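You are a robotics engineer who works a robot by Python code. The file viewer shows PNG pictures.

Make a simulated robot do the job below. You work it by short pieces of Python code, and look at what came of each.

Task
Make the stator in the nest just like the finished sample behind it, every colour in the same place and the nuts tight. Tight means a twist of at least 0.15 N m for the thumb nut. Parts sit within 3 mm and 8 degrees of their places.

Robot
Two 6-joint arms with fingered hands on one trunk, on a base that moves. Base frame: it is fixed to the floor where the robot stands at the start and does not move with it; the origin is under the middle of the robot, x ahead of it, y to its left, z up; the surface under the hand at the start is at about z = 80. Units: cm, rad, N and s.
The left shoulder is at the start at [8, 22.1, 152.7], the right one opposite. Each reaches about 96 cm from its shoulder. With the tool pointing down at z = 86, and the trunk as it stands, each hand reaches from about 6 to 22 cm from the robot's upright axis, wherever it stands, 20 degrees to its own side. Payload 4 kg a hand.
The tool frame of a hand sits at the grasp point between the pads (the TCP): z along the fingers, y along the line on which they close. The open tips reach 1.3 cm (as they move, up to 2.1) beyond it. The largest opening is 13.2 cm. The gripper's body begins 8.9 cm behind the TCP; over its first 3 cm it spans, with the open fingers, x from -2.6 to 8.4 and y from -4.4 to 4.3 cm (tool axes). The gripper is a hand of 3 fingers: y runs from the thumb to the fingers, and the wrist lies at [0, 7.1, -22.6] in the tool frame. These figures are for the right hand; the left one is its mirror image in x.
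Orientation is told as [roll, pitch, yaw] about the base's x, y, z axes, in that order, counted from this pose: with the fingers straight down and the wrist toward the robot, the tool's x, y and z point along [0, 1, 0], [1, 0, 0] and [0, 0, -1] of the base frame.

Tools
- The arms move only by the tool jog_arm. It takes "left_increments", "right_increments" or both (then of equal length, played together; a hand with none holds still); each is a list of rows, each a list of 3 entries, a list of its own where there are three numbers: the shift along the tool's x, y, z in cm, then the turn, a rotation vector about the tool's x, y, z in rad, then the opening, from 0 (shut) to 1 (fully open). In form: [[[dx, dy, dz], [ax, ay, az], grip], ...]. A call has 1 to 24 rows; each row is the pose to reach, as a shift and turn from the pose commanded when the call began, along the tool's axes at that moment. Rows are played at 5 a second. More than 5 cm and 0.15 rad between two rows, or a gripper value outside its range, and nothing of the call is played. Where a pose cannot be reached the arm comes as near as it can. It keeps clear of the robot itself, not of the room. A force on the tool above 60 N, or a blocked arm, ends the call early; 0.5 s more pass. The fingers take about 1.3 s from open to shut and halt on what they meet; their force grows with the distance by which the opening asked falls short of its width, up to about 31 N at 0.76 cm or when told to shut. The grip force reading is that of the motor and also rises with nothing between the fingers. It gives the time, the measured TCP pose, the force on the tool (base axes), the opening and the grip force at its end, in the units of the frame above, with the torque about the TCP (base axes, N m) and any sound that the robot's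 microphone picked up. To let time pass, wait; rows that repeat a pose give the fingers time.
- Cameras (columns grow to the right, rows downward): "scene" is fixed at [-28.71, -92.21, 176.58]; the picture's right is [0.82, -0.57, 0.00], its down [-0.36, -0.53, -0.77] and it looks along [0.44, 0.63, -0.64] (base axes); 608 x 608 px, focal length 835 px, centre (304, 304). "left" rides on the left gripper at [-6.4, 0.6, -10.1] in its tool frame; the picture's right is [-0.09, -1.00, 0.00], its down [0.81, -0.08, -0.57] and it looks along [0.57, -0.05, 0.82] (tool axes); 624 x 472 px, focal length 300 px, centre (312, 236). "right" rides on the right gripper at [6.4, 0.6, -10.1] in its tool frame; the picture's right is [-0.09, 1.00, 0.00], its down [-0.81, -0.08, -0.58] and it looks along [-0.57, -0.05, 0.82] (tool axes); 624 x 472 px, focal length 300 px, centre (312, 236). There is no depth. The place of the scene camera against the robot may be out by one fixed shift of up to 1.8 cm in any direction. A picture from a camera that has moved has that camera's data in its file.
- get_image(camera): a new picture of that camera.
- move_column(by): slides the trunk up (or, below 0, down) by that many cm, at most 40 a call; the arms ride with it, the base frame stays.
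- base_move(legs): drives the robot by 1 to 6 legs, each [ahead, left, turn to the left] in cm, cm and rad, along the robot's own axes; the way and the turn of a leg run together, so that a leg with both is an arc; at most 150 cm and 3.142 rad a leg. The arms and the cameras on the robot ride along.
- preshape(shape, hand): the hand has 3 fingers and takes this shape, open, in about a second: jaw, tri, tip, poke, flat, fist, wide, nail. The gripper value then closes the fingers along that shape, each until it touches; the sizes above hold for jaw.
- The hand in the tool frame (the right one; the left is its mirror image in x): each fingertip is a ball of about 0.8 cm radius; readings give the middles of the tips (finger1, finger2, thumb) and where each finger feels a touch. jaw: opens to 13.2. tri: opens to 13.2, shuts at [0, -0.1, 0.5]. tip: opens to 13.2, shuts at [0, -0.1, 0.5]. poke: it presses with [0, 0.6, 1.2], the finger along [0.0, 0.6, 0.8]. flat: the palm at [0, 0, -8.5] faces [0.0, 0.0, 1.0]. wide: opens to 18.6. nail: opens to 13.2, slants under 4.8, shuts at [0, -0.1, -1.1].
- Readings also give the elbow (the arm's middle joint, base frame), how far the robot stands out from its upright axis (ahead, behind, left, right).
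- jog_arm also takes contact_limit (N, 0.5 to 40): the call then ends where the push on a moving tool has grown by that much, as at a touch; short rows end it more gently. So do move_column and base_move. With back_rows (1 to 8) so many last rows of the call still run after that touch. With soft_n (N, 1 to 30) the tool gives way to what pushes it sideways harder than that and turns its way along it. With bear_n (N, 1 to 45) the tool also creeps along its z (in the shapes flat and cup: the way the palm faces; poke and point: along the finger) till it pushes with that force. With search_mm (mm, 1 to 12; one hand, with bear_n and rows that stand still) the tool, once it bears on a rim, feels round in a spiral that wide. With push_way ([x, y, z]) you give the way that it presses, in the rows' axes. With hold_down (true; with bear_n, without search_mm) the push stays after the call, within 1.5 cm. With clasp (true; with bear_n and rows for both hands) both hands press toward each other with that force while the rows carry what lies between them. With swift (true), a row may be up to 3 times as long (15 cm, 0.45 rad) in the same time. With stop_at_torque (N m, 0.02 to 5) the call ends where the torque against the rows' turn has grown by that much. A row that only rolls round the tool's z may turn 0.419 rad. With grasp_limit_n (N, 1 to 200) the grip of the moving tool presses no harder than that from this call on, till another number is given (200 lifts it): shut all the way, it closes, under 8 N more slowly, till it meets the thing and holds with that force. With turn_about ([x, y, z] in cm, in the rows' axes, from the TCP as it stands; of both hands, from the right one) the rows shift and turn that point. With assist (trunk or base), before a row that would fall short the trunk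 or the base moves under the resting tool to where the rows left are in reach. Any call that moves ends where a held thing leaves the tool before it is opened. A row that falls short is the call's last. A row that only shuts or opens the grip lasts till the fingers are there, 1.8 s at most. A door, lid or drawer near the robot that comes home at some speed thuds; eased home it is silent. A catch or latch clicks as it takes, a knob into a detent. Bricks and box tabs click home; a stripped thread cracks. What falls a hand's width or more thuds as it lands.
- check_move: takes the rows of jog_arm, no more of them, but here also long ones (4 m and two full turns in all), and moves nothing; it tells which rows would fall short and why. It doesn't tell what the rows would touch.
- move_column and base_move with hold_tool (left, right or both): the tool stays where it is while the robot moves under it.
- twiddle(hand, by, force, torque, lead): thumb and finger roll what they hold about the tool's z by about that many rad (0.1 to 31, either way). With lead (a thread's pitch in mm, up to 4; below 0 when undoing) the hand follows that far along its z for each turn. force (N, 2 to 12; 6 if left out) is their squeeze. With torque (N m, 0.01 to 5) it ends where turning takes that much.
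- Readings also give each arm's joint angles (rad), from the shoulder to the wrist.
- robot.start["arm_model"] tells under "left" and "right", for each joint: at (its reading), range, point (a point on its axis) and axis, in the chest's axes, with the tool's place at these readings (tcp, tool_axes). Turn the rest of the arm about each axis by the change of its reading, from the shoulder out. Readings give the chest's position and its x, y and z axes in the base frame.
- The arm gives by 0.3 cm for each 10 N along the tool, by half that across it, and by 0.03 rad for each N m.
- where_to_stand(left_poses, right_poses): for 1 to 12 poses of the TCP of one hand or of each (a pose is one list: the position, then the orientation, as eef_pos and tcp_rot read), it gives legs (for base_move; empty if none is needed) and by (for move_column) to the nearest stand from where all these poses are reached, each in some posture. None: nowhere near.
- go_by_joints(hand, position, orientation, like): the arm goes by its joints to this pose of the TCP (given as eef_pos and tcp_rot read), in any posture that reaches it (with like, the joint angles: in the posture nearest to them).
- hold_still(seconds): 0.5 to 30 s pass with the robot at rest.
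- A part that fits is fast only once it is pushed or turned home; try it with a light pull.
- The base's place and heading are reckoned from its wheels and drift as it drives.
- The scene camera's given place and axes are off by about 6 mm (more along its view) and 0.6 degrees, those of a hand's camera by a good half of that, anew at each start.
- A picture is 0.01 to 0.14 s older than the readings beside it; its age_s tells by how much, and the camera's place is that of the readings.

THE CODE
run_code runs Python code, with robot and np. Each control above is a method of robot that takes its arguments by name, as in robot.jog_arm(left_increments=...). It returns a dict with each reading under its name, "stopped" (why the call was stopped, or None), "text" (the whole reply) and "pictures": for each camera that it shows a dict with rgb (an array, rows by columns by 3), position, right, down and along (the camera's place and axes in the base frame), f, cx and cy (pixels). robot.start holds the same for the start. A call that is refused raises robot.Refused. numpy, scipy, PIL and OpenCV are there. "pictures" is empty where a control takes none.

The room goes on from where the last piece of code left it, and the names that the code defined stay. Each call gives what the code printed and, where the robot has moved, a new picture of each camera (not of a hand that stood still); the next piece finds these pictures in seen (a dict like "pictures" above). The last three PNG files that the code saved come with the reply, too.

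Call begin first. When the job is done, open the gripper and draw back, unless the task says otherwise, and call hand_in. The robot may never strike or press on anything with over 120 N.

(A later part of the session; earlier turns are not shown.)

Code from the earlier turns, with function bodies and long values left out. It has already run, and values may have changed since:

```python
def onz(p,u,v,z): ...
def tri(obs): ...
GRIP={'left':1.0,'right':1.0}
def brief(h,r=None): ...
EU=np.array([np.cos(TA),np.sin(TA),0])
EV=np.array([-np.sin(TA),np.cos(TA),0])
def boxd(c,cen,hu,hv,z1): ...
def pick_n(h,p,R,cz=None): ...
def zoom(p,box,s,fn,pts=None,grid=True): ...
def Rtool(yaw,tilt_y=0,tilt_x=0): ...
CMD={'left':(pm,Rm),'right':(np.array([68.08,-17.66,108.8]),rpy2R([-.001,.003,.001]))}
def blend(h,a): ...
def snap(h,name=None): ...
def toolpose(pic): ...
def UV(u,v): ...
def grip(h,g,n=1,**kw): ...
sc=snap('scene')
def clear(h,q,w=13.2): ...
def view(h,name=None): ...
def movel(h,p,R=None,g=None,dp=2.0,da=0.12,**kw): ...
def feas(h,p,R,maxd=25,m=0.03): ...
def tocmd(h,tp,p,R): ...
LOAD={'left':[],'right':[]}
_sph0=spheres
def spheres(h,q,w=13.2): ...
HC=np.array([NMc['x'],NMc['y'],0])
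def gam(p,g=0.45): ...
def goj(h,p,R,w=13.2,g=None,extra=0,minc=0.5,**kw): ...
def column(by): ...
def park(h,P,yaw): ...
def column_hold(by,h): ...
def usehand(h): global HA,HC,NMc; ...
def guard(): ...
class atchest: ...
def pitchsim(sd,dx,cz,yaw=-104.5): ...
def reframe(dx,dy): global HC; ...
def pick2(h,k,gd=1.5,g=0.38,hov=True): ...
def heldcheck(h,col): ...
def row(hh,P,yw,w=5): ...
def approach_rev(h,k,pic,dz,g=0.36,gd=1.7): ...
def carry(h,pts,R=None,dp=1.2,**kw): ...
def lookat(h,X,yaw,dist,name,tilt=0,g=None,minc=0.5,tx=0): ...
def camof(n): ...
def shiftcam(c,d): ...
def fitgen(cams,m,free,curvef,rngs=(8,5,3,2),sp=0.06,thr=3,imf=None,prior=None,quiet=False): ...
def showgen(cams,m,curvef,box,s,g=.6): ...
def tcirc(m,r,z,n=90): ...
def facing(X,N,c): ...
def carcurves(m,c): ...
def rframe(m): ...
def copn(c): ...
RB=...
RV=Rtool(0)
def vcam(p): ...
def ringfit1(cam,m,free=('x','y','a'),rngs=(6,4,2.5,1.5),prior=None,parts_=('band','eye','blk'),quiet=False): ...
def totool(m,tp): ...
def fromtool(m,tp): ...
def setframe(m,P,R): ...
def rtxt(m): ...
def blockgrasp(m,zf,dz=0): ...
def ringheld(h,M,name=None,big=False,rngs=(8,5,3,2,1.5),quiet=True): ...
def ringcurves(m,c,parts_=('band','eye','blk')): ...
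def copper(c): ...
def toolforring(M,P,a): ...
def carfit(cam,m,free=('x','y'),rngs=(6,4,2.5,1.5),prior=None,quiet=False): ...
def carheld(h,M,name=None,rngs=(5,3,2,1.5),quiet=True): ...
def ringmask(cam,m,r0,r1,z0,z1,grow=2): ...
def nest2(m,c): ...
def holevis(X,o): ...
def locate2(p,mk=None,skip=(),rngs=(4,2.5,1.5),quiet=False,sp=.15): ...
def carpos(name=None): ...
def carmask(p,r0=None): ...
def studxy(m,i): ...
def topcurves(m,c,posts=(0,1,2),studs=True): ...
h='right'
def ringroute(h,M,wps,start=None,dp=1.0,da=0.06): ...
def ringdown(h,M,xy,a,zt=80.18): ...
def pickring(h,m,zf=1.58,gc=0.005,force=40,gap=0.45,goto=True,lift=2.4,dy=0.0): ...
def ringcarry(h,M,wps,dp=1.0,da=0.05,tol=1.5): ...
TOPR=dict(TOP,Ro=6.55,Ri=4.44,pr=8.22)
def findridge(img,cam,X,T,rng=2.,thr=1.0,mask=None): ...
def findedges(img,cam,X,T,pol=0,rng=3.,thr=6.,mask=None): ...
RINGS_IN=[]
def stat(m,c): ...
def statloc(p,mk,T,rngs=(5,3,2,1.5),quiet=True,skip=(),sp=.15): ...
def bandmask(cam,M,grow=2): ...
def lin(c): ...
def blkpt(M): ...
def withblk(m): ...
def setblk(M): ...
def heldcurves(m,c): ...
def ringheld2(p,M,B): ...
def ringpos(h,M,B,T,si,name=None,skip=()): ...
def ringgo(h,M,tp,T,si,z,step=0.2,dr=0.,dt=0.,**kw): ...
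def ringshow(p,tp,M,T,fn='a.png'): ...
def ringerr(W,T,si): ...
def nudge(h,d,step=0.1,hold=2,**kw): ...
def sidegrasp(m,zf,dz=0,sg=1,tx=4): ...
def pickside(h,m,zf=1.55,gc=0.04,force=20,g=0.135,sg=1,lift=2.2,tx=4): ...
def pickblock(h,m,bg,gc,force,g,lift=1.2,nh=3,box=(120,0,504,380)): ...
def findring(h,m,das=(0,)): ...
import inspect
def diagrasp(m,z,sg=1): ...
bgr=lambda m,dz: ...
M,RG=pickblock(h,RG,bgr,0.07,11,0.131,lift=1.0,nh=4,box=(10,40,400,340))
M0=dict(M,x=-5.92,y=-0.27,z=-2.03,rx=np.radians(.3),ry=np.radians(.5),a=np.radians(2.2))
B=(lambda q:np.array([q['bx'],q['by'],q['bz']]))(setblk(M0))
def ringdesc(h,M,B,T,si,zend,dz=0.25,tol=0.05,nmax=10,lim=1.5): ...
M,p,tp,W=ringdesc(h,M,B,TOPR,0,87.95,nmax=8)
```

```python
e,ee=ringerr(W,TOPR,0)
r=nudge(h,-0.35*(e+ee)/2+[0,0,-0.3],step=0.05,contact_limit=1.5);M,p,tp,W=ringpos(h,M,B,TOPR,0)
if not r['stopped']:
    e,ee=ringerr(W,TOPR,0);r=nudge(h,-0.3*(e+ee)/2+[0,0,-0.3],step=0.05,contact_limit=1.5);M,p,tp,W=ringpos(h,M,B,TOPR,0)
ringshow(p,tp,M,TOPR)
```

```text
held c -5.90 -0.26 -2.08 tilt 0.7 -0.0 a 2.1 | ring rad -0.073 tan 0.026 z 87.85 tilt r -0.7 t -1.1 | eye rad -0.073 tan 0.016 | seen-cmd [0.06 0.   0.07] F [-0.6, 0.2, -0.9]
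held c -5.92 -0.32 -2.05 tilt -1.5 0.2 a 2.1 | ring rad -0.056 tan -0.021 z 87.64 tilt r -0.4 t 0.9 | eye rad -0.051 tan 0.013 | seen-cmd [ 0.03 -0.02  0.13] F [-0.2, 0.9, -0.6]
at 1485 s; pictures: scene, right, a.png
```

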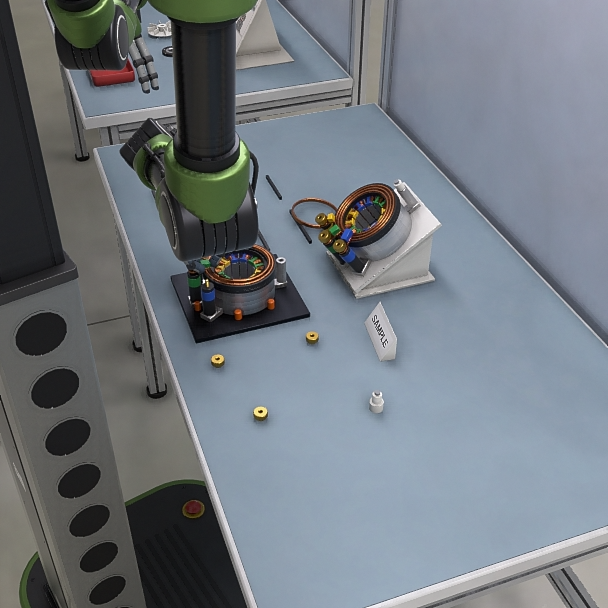

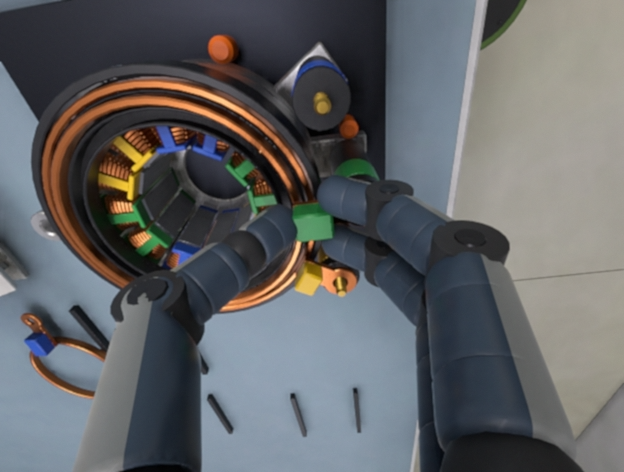

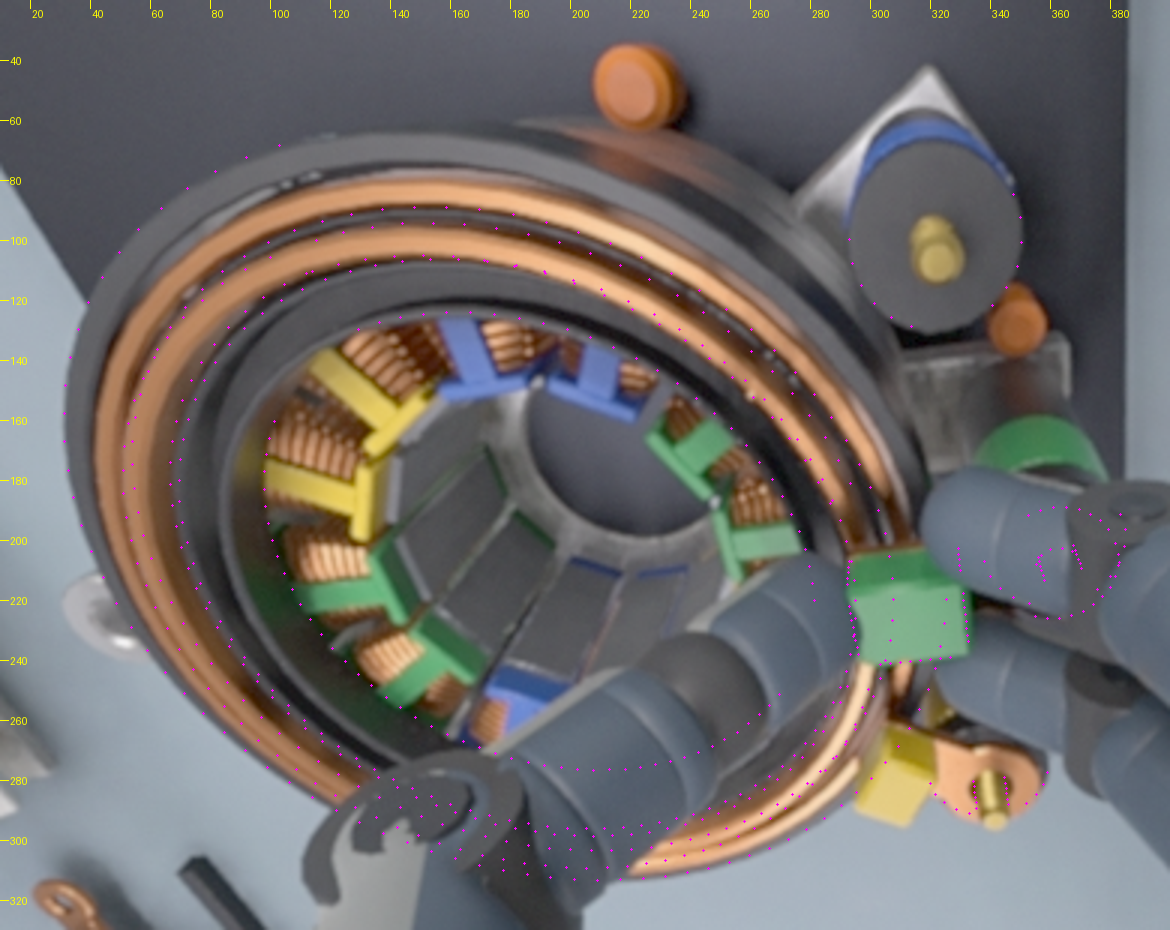

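```python
r=nudge(h,np.array([0,0,-0.55]),step=0.04,contact_limit=2,hold=0);M,p,tp,W=ringpos(h,M,B,TOPR,0);print(r.get(h+'_touch'))
ringshow(p,tp,M,TOPR)
```

```text
held c -5.92 -0.31 -1.99 tilt -0.7 0.8 a 2.3 | ring rad -0.094 tan -0.068 z 87.21 tilt r 0.3 t 0.2 | eye rad -0.080 tan -0.031 | seen-cmd [0.07 0.03 0.18] F [0.0, 0.6, -0.4]
[[0.74, 0.97, 0.47], [-0.55, 1.0, 0.47], [-0.06, -0.58, 0.36]]
at 1488 s; pictures: scene, right, a.png
```

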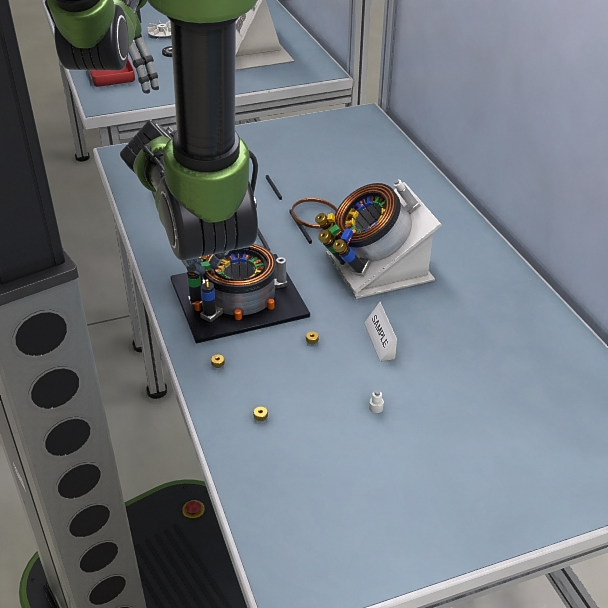

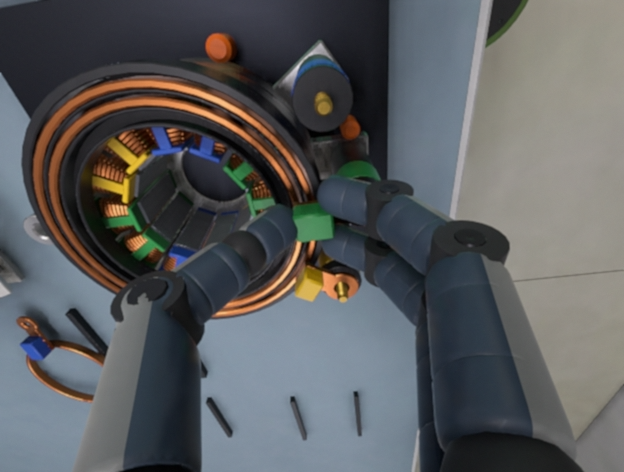

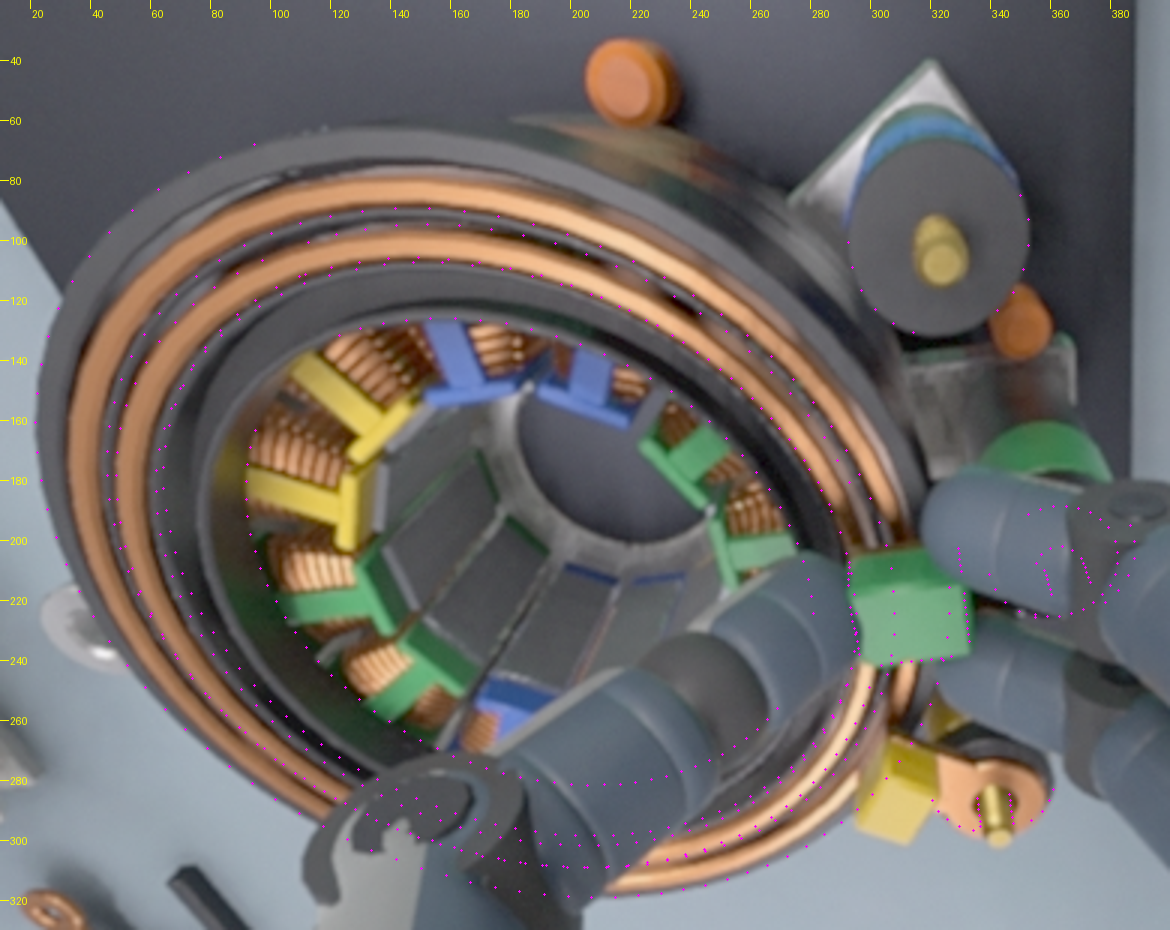

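```python
r=nudge(h,np.array([0,0,-0.15]),step=0.03,contact_limit=1.5,hold=1);M,p,tp,W=ringpos(h,M,B,TOPR,0)
r=grip(h,0.135,n=2);brief(h);print(r.get(h+'_touch'))
r=movel(h,CMD[h][0]+[0,0,1.5],dp=0.25,contact_limit=3);r=movel(h,CMD[h][0]+[0,0,2.5],g=0.6,dp=0.6)
WG=dict(W,rx=0.,ry=0.,z=87.22);RINGS_IN.append(WG)
p,cam=view(h,'gdone');zoom(gam(p,.7),(60,20,440,320),3,'a.png')
```

```text
>> ["stopped in row 5 (right hand): the force on the tool changed by as much as was asked; the commanded pose now lies on the row's line, as far along as the tool got"]
  stop/dev: stopped in row 5 (right hand): the force on the tool changed by as much as was asked; the commanded pose now lies on the row's line, as far along as the tool got [ 0.156 -0.101  0.279 -0.122  0.284  0.226]
held c -5.92 -0.32 -1.99 tilt -0.8 0.8 a 2.4 | ring rad -0.089 tan -0.013 z 87.20 tilt r 0.2 t 0.3 | eye rad -0.076 tan 0.038 | seen-cmd [-0.1   0.06  0.05] F [-0.6, 0.4, -0.4]
right t 1490.5 pos [23.34, 12.57, 89.28] rpy [  0.5  -0.5 163.6] F [2.8, 0.2, 1.7] M [0.08, 0.02, 0.01] w 1.83 gf 0.1 stop None
[[0.67, 1.72, 0.9], [-0.63, 1.82, 0.91], None]
at 1494 s; pictures: scene, right, a.png
```

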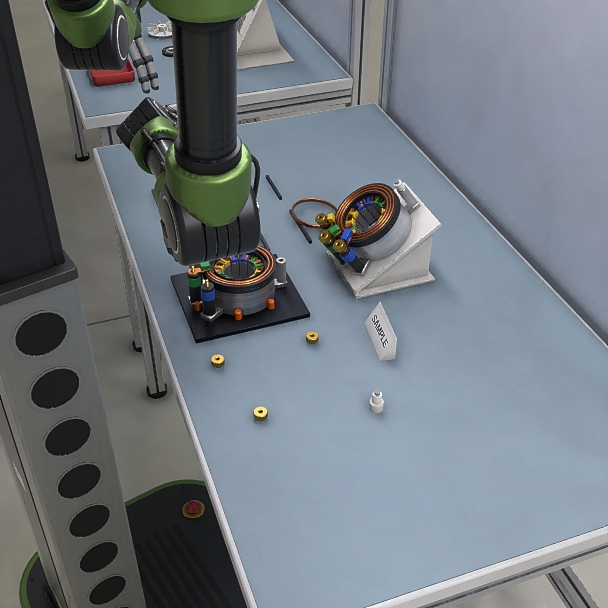

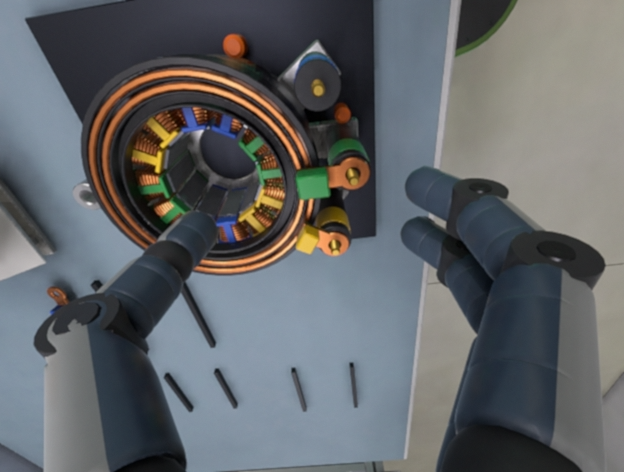

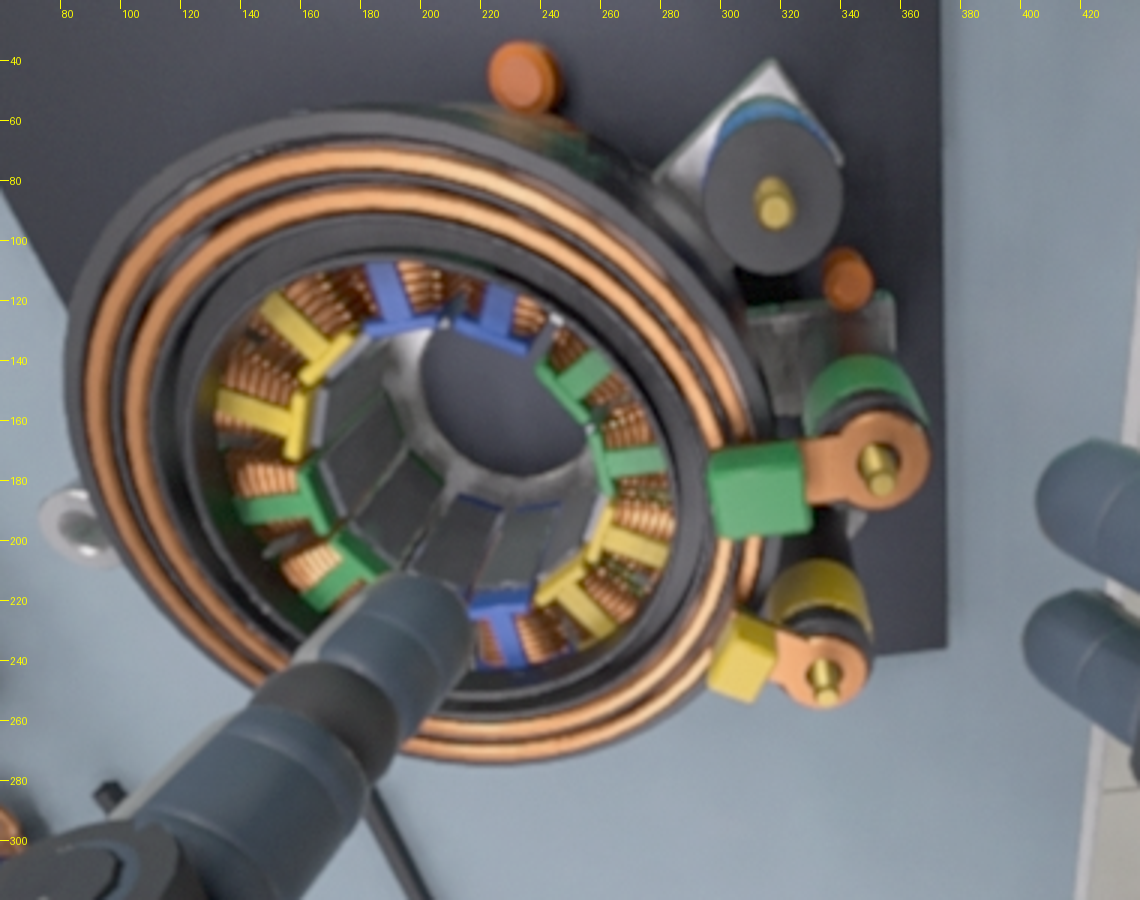

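```python
r=movel(h,CMD[h][0]+[0,0,5],g=0.4,dp=1.2)
park('right',(38,-48,100),40);brief('right')
h='left';usehand('left');print(GRIP)
P,R=blockgrasp(RB,1.55,8);print(P,pick_n(h,P,R))
R=feas(h,P,R);goj(h,P,R,g=0.4,w=13.2,extra=1);brief(h)
p,cam=view(h,'bb0');showgen([cam],RB,ringcurves,(160,0,624,400),2.5,.8)[0].save('a.png')
```

```text
right t 1499.2 pos [37.7, -47.87, 99.71] rpy [ 0.1 -0.5 39.9] F [-0.3, -0.1, 0.2] M [0.01, 0.0, 0.0] w 5.37 gf 0.1 stop None
{'left': 1.0, 'right': 0.4}
[54.552 19.228 90.328] [-0.235  0.323  1.    -0.774 -1.438 -1.505]
Traceback (most recent call last):
  File "code214", line 5, in <module>
    R=feas(h,P,R);goj(h,P,R,g=0.4,w=13.2,extra=1);brief(h)
                  ~~~^^^^^^^^^^^^^^^^^^^^^^^^^^^^
  File "code65", line 5, in goj
    assert min(c.values())>minc,c
           ^^^^^^^^^^^^^^^^^^^^
AssertionError: {'table': np.float64(8.3), 'wall': np.float64(23.6), 'sample': np.float64(-2.1), 'nest': np.float64(11.4), 'body': np.float64(22.3)}
at 1499 s; pictures: scene, right
```

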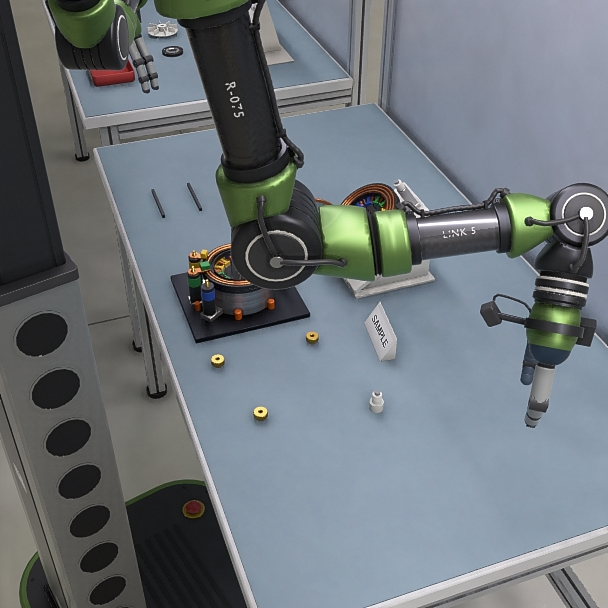

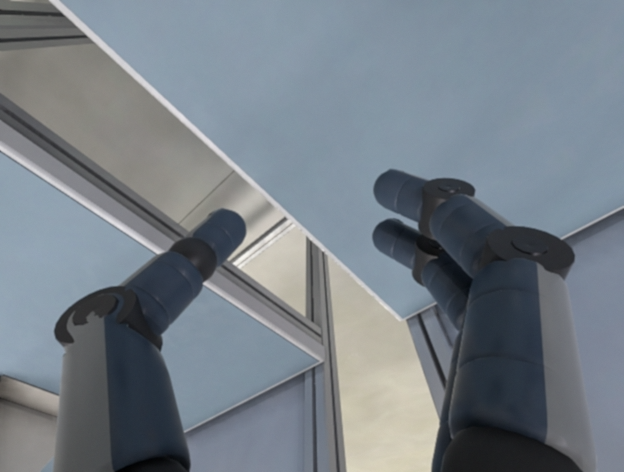

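```python
for dz in(8,3,0):
    P,R=blockgrasp(RB,1.55,dz);q=pick_n(h,P,R);print(dz,P,q,{k:round(float(v),1) for k,v in clear(h,q,3).items()},R[:,2],P@EU,P@EV)
```

```text
8 [54.552 19.228 90.328] [-0.235  0.323  1.    -0.774 -1.438 -1.505] {'table': 8.7, 'wall': 23.6, 'sample': 0.2, 'nest': 12.8, 'body': 22.3} [-0.082  0.091 -0.992] 48.00058513720806 32.2742239407355
3 [54.141 19.682 85.365] [-0.228  0.399  0.721 -0.806 -1.29  -1.363] {'table': 3.7, 'wall': 24.1, 'sample': 0.2, 'nest': 10.4, 'body': 24.6} [-0.082  0.091 -0.992] 47.48876708985455 32.61054957008269
0 [53.894 19.954 82.388] [-0.223  0.523  0.394 -0.862 -1.151 -1.207] {'table': 0.7, 'wall': 24.4, 'sample': -0.8, 'nest': 8.8, 'body': 28.1} [-0.082  0.091 -0.992] 47.18167626144244 32.812344947691
at 1499 s; pictures: none, as the robot has not moved
```

```python
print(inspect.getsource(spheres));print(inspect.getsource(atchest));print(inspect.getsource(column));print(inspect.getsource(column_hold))
P,R=blockgrasp(RB,1.55,0)
def sampcl(h,q,w):
    out=[]
    for c,r in spheres(h,q,w):
        out.append((round(float(min(boxd(c,UV(50.5,18.1),10.7,8,93)-r,boxd(c,UV(52.5,18.1),5,6,98.6)-r)),1),round(float(c@EU),1),round(float(c@EV),1),round(float(c[2]),1),r))
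    return sorted(out)[:5]
print(sampcl(h,pick_n(h,P,R),3));print(sampcl(h,pick_n(h,P,Rtool(-106.7)),3))
```

```text
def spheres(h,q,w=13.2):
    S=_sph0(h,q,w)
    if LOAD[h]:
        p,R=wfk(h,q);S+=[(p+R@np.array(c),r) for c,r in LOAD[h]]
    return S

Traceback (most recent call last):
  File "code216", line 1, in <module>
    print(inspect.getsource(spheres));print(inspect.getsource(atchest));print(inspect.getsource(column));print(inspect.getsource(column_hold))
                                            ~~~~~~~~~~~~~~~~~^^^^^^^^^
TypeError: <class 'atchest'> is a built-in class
at 1499 s; pictures: none, as the robot has not moved
```

```python
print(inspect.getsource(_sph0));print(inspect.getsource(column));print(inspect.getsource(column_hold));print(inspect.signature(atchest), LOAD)
P,R=blockgrasp(RB,1.55,0)
def sampcl(h,q,w):
    out=[]
    for c,r in spheres(h,q,w):
        out.append((round(float(min(boxd(c,UV(50.5,18.1),10.7,8,93)-r,boxd(c,UV(52.5,18.1),5,6,98.6)-r)),1),round(float(c@EU),1),round(float(c@EV),1),round(float(c[2]),1),r))
    return sorted(out)[:5]
print(sampcl(h,pick_n(h,P,R),3));print(sampcl(h,pick_n(h,P,Rtool(-106.7)),3))
for dz in(0,-3,-6,-10):
    with atchest(0,0,158.3+dz):
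        for RR in(R,Rtool(-106.7)):
            q=pick_n(h,P,RR);print(dz,q,None if q is None else sampcl(h,q,3)[:2])
```

```text
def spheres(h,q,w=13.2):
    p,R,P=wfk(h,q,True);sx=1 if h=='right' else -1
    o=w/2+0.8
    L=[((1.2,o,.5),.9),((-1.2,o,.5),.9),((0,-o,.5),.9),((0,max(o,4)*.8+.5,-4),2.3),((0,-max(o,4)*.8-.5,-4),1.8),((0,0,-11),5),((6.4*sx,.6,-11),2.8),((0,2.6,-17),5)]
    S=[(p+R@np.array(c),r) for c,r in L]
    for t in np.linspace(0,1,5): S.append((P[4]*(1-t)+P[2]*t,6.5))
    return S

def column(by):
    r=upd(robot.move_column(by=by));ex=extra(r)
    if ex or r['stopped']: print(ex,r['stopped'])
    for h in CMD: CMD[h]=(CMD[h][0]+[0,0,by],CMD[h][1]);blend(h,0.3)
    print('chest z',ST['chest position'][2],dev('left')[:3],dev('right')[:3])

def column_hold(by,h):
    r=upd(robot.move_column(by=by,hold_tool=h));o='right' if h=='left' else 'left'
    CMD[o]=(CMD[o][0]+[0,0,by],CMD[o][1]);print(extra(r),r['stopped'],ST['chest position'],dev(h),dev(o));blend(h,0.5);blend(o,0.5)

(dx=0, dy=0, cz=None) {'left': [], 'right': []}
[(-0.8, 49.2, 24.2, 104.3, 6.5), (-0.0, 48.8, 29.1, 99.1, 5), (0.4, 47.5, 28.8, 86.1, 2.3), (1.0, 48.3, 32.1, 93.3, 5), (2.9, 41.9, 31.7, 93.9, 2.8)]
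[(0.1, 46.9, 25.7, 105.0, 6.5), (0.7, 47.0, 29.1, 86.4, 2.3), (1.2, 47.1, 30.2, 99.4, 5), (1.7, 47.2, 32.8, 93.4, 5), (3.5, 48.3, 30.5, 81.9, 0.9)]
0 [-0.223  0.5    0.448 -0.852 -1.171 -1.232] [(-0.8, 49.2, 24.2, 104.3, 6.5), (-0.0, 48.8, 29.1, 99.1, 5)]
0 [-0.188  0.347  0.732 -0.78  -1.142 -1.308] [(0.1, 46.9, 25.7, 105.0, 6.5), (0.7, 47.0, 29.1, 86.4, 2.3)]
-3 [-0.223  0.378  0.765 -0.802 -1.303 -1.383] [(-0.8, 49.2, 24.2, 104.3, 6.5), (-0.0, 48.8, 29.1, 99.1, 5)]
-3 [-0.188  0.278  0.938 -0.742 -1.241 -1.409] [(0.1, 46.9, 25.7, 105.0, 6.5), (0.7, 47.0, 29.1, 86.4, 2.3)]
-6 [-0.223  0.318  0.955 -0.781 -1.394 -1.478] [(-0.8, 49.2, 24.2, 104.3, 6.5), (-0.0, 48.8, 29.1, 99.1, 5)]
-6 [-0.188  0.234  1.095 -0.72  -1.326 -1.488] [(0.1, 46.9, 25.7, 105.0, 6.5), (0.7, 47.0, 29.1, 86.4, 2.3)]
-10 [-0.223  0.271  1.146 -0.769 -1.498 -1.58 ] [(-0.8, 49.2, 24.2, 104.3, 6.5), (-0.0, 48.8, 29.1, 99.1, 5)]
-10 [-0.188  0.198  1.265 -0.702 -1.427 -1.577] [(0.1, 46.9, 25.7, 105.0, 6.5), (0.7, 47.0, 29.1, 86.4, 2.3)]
at 1499 s; pictures: none, as the robot has not moved
```

```python
grip(h,0.3);column(-4)
P=np.array([55.0,26.0,90.0]);R=Rtool(-106.7)
goj(h,P,feas(h,P,R),w=4,extra=1);brief(h)
p,cam=view(h,'bb0');showgen([cam],RB,ringcurves,(100,0,564,400),2.5,.8)[0].save('a.png')
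```

```text
chest z 154.55 [ 0.089  0.022 -0.04 ] [-0.238 -0.041 -0.079]
left t 1507.6 pos [55.44, 26.08, 89.87] rpy [  -0.2    0.  -106.9] F [-0.1, 0.0, -0.1] M [-0.05, 0.0, 0.04] w 4.03 gf 0.0 stop None
Traceback (most recent call last):
  File "code218", line 4, in <module>
    p,cam=view(h,'bb0');showgen([cam],RB,ringcurves,(100,0,564,400),2.5,.8)[0].save('a.png')
                        ~~~~~~~^^^^^^^^^^^^^^^^^^^^^^^^^^^^^^^^^^^^^^^^^^^^
  File "code139", line 36, in showgen
    for k,(X,T,pl,vis) in curvef(m,c).items():
                          ~~~~~~^^^^^
  File "code153", line 17, in ringcurves
    X,T,top=sil(m['R']+sg*m['t'],0,m['H'],m['rc'],sg,90);v=~hid(X)&~((X[:,0]>0)&(np.abs(X[:,1])<1.0))
                                          ~^^^^^^
KeyError: 'rc'
at 1508 s; pictures: scene, right, left
```

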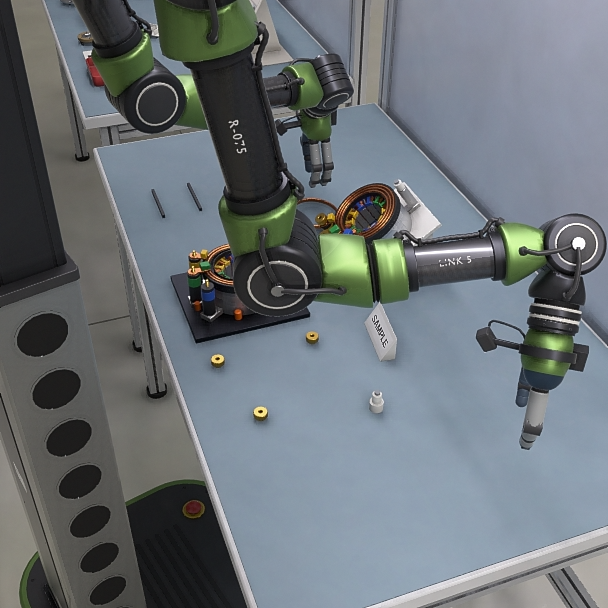

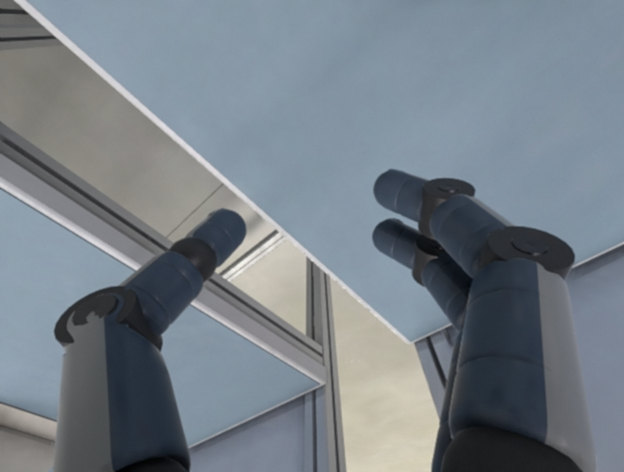

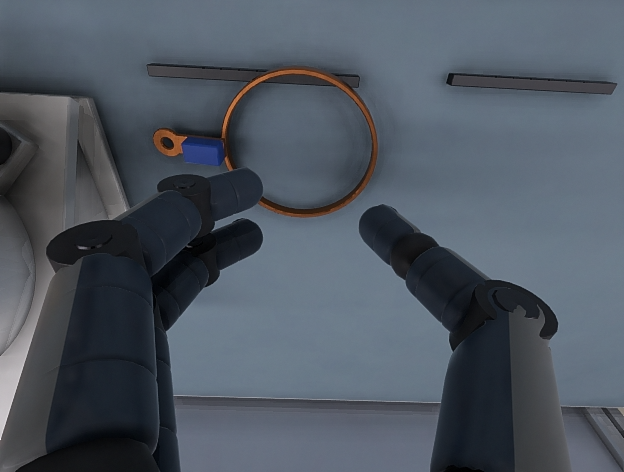

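```python
RB0=dict(RB)
RB=dict(RG,x=RB0['x'],y=RB0['y'],z=80.85,rx=RB0['rx'],ry=RB0['ry'],a=RB0['a'],R=4.785,b0=4.69,b1=6.83)
p,cam=view(h,'bb0')
RB=ringfit1(cam,RB,('x','y','z','rx','ry','a'),rngs=(10,6,4,2.5,1.5),prior=dict(z=.15,rx=.03,ry=.03));print(rtxt(RB))
showgen([cam],RB,ringcurves,(120,30,420,250),4,.7)[0].save('a.png')
```

```text
{'ot': (44, 0.12), 'ob': (29, 0.94), 'it': (29, 0.09), 'ib': (45, 0.38), 'e': (20, 0.16), 'h': (6, 0.18), 'bt1': (8, 0.28), 'bv1': (5, 0.23), 'bt2': (8, 0.46), 'bv3': (5, 0.16)}
{'x': (55.236, 0.006), 'y': (25.263, 0.005), 'z': (80.745, 0.018), 'rx': (0.089, 0.003), 'ry': (0.1, 0.003), 'a': (-1.864, 0.002)}
c 55.24 25.26 80.75 tilt 5.1 5.7 a -106.8
at 1508 s; pictures: a.png
```

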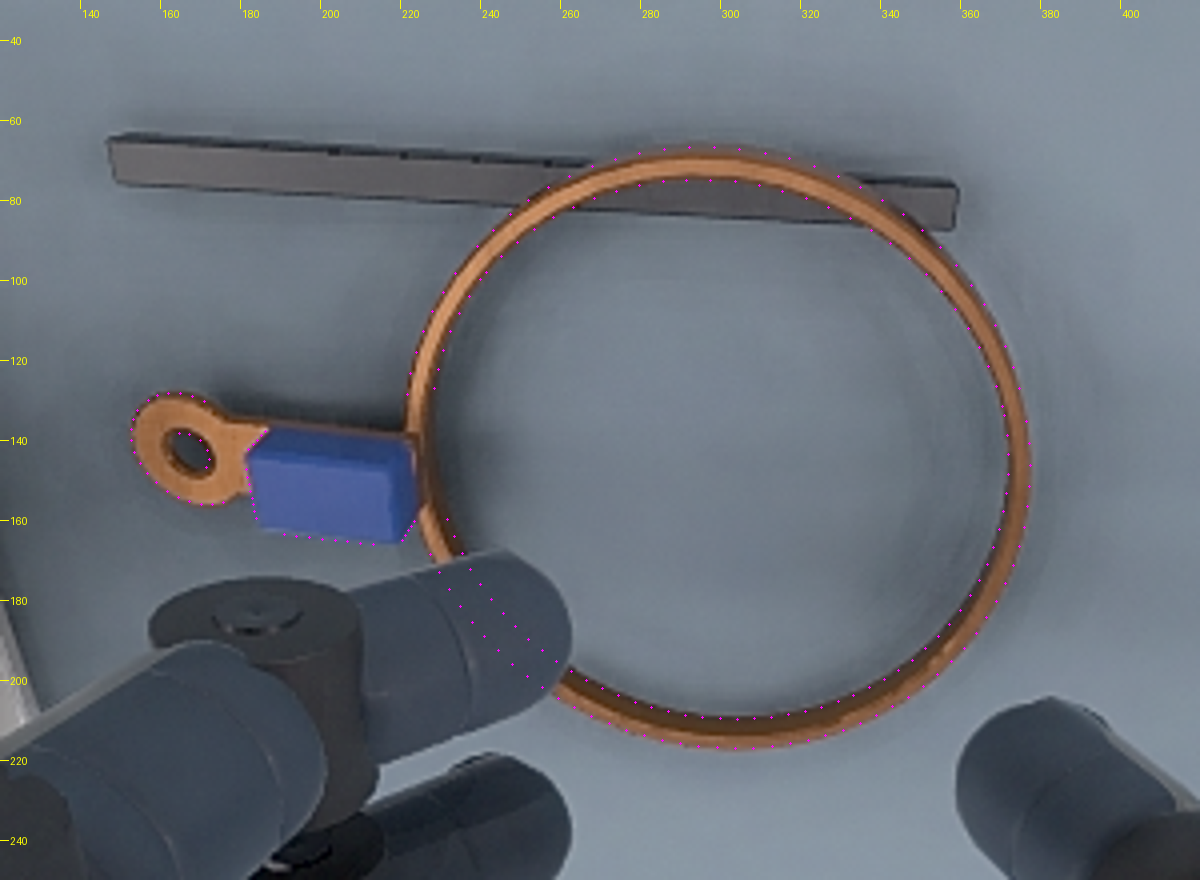

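```python
def bgb(m,dz,zf=1.55,lean=1.0):
    P,R=rframe(m);r=((m['b0']-.8)+(m['b1']+.53))/2
    ex=R[:,0]*[1,1,0];ex/=np.linalg.norm(ex);ex=ex*np.cos(np.radians(lean))+np.array([0,0,np.sin(np.radians(lean))])
    ey=R[:,1]-ex*(R[:,1]@ex);ey/=np.linalg.norm(ey);T=np.c_[ex,ey,np.cross(ex,ey)]
    return P+R@[r,0,zf]+T[:,2]*(.47+dz),T@RV
gb=((RB['b1']+.53)-(RB['b0']-.8)+0.45-1.6)/13.2;print(gb)
grip(h,gb)
P,R=bgb(RB,4);q=pick_n(h,P,R);print(P,q,sampcl(h,q,2.3))
r=movel(h,P+EV*3,R,dp=1.0,da=0.04,contact_limit=3);r=movel(h,P,R,dp=0.6,contact_limit=3);blend(h,.3);brief(h)
p,cam=view(h,'bb1');RB=ringfit1(cam,RB,('x','y','z','rx','ry','a'),rngs=(6,4,2.5,1.5),prior=dict(z=.1,rx=.02,ry=.02),quiet=True);print(rtxt(RB))
showgen([cam],RB,ringcurves,(200,30,560,320),3,.7)[0].save('a.png')
```

```text
0.17575757575757575
[54.287 19.671 86.401] [-0.188  0.312  1.035 -0.696 -1.428 -1.586] [(0.6, 48.0, 29.0, 90.4, 2.3), (2.7, 49.6, 30.2, 103.3, 5), (2.9, 49.0, 32.8, 97.3, 5), (3.6, 48.7, 30.6, 85.8, 0.9), (3.7, 46.3, 30.7, 86.1, 0.9)]
left t 1513.1 pos [54.39, 19.64, 86.41] rpy [  -6.7   -0.9 -106.9] F [0.1, 0.3, 0.2] M [0.03, -0.02, -0.05] w 2.33 gf 0.2 stop None
c 55.40 25.39 80.68 tilt 5.2 5.5 a -106.9
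at 1513 s; pictures: scene, left, a.png
```

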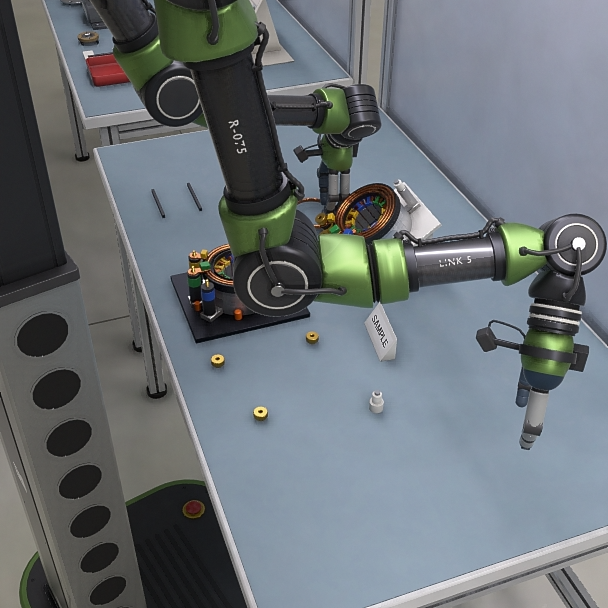

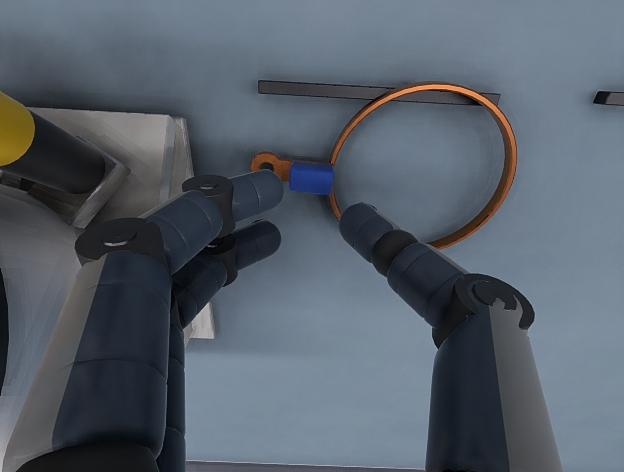

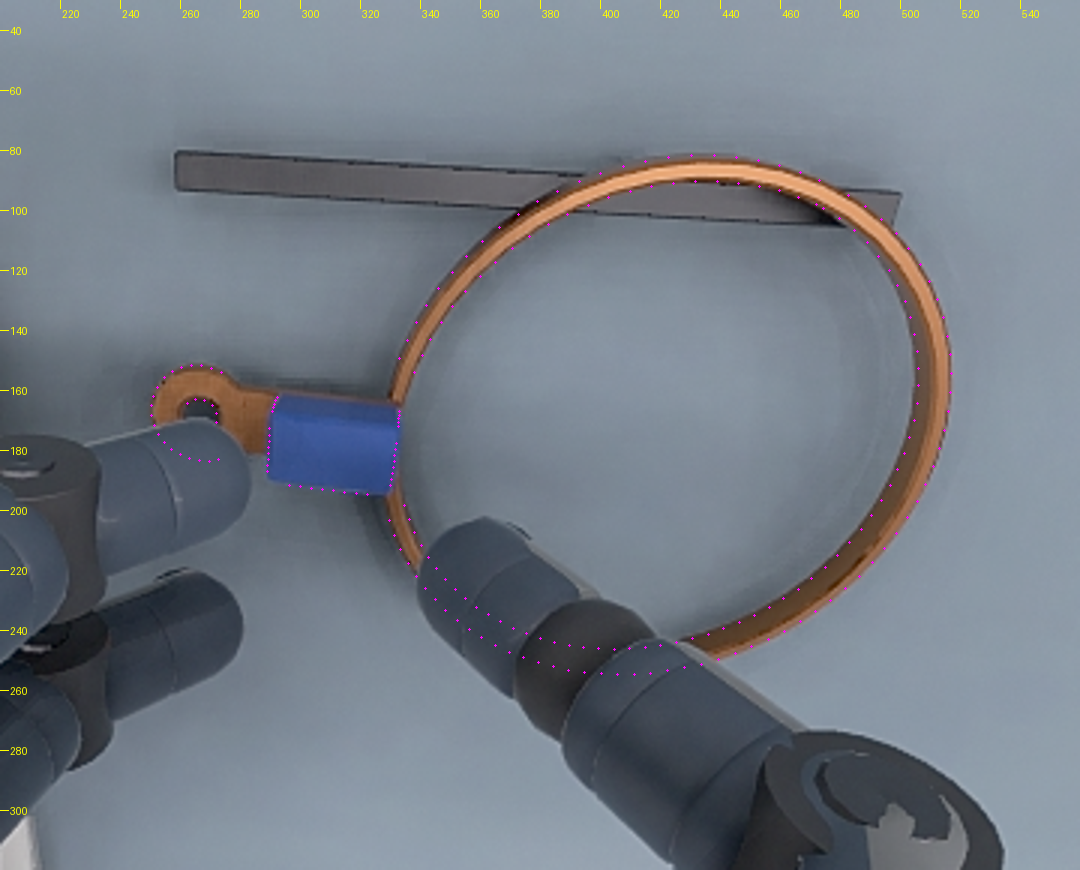

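```python
for uv,z in(((187,119),80.6),((213,338),80.6),((168,115),81.6),((130,172),84)):
    X=onz(cam,uv,z);print(uv,X,np.array(X).reshape(-1)[:3]@EU,np.array(X).reshape(-1)[:3]@EV)
for lean in(1,-3):
  for dz in (3,0):
    P,R=bgb(RB,dz,lean=lean);k=P+R@[0,4.85,-4.73];k2=P+R@[0,3.2,-9];print(lean,dz,'knuckle',(k@EU).round(1),(k@EV-1.2).round(2),k[2].round(1),sampcl(h,pick_n(h,P,R),2.3)[:3])
sc=snap('scene');zoom(gam(sc,.8),(280,70,460,280),5,'a.png')
```

```text
Traceback (most recent call last):
  File "code221", line 2, in <module>
    X=onz(cam,uv,z);print(uv,X,np.array(X).reshape(-1)[:3]@EU,np.array(X).reshape(-1)[:3]@EV)
TypeError: onz() missing 1 required positional argument: 'z'
at 1513 s; pictures: none, as the robot has not moved
```

```python
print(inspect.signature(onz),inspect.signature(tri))
for uv,z in(((187,119),80.6),((213,338),80.6),((168,115),81.6),((130,172),84)):
    X=onz(cam,*uv,z);print(uv,X,X@EU,X@EV)
for lean in(1,-3):
  for dz in (3,0):
    P,R=bgb(RB,dz,lean=lean);k=P+R@[0,4.85,-4.73];k2=P+R@[0,3.2,-9];print(lean,dz,'knuckle',(k@EU).round(1),(k@EV-1.2).round(2),k[2].round(1),sampcl(h,pick_n(h,P,R),2.3)[:3])
sc=snap('scene');zoom(gam(sc,.8),(280,70,460,280),5,'a.png')
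```

```text
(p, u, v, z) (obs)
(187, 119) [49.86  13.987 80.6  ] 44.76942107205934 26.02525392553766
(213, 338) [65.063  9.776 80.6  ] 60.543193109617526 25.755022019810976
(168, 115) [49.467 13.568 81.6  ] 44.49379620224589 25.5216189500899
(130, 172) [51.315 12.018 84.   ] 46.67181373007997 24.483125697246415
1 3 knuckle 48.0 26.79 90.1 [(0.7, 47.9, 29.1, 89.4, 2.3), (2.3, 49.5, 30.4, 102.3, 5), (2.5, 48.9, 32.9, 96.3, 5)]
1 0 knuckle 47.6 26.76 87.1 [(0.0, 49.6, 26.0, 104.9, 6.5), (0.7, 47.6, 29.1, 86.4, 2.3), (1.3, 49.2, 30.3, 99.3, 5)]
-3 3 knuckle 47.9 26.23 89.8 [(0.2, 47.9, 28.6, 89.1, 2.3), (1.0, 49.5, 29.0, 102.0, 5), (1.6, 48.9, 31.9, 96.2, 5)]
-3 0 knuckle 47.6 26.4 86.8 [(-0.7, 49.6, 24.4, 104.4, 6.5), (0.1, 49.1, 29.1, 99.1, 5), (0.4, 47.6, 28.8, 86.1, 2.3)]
at 1513 s; pictures: a.png
```

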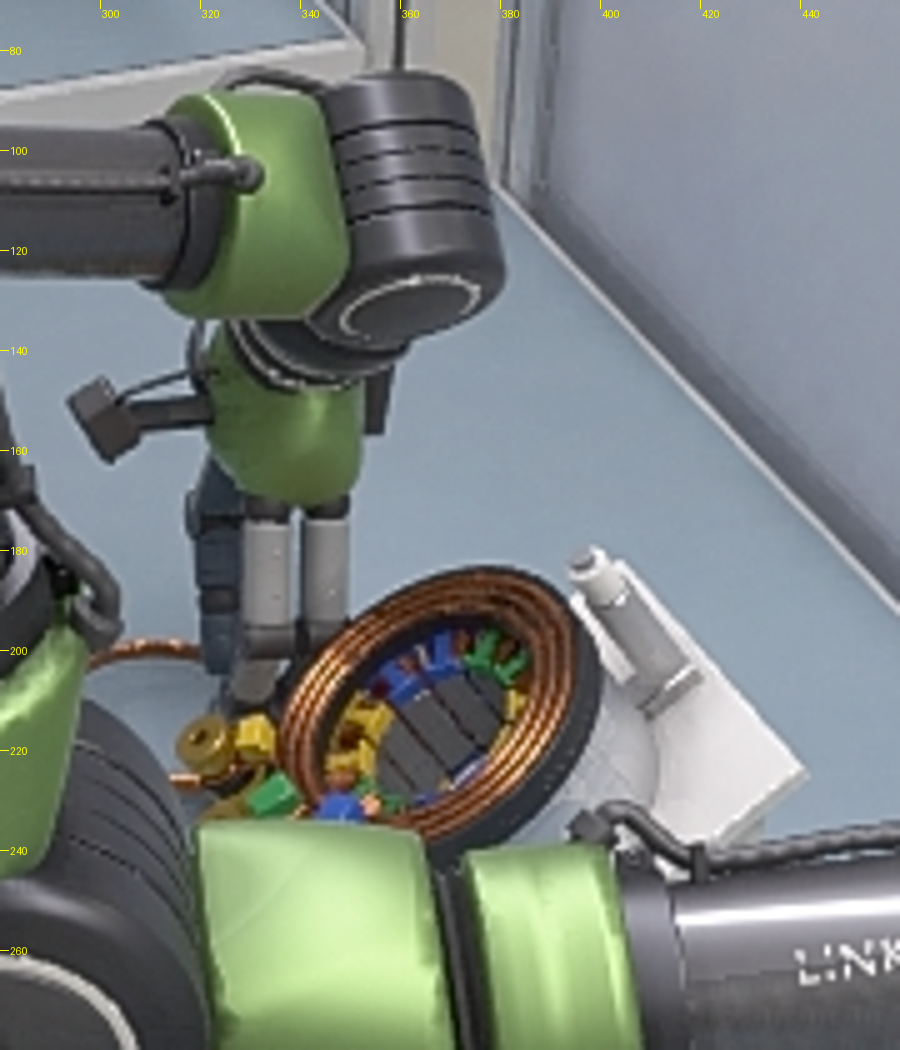

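```python
def refit(cam,m): return ringfit1(cam,m,('x','y','z','rx','ry','a'),rngs=(6,4,2.5,1.5),prior=dict(z=.05,rx=.01,ry=.01),quiet=True)
bg=lambda m,dz:bgb(m,dz,lean=-3)
for dz in(2.5,1.3,0.4):
    p,cam=view(h);RB=refit(cam,RB);print(rtxt(RB))
    pc,Rc=tocmd(h,toolpose(p),*bg(RB,dz));r=movel(h,pc,Rc,dp=0.35,da=0.02,contact_limit=3);assert not r['stopped']
for it in range(5):
    p,cam=view(h);tp=toolpose(p);RB=refit(cam,RB);P,R=bg(RB,0);d=P-tp[0];print(rtxt(RB),'  err tool',(tp[1].T@d).round(2))
    if abs(d@tp[1][:,0])<0.04 and abs(d@tp[1][:,1])<0.12 and abs(d[2])<0.07: break
    r=nudge(h,d*[.7,.7,1 if it==0 else .7],contact_limit=3)
    if r['stopped']: break
brief(h);p,cam=view(h);M=totool(RB,toolpose(p));print(rtxt(M),r.get(h+'_touch'))
showgen([cam],RB,ringcurves,(220,60,600,340),3,.7)[0].save('a.png')
```

```text
c 55.40 25.39 80.68 tilt 5.2 5.5 a -106.9
c 55.33 25.41 80.74 tilt 5.3 5.6 a -106.9
c 55.30 25.41 80.72 tilt 5.2 5.8 a -106.9
c 55.35 25.39 80.77 tilt 5.5 5.7 a -107.6   err tool [0.05 0.05 0.36]
c 55.29 25.31 80.74 tilt 6.1 5.7 a -107.2   err tool [0.03 0.07 0.23]
c 55.41 25.40 80.78 tilt 7.5 4.3 a -107.8   err tool [-0.03  0.06  0.08]
c 55.44 25.41 80.91 tilt 8.6 3.3 a -107.8   err tool [-0.01 -0.02  0.1 ]
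c 55.44 25.37 80.95 tilt 9.5 2.9 a -108.3   err tool [0.01 0.03 0.06]
left t 1521.0 pos [53.72, 19.79, 82.09] rpy [  -7.4    3.  -107.3] F [0.6, -0.5, -0.3] M [-0.02, 0.02, 0.01] w 2.31 gf 0.0 stop None
c -5.71 0.15 -1.56 tilt 1.7 5.2 a -0.9 [None, [0.7, 1.82, 1.14], None]
at 1521 s; pictures: scene, left, a.png
```

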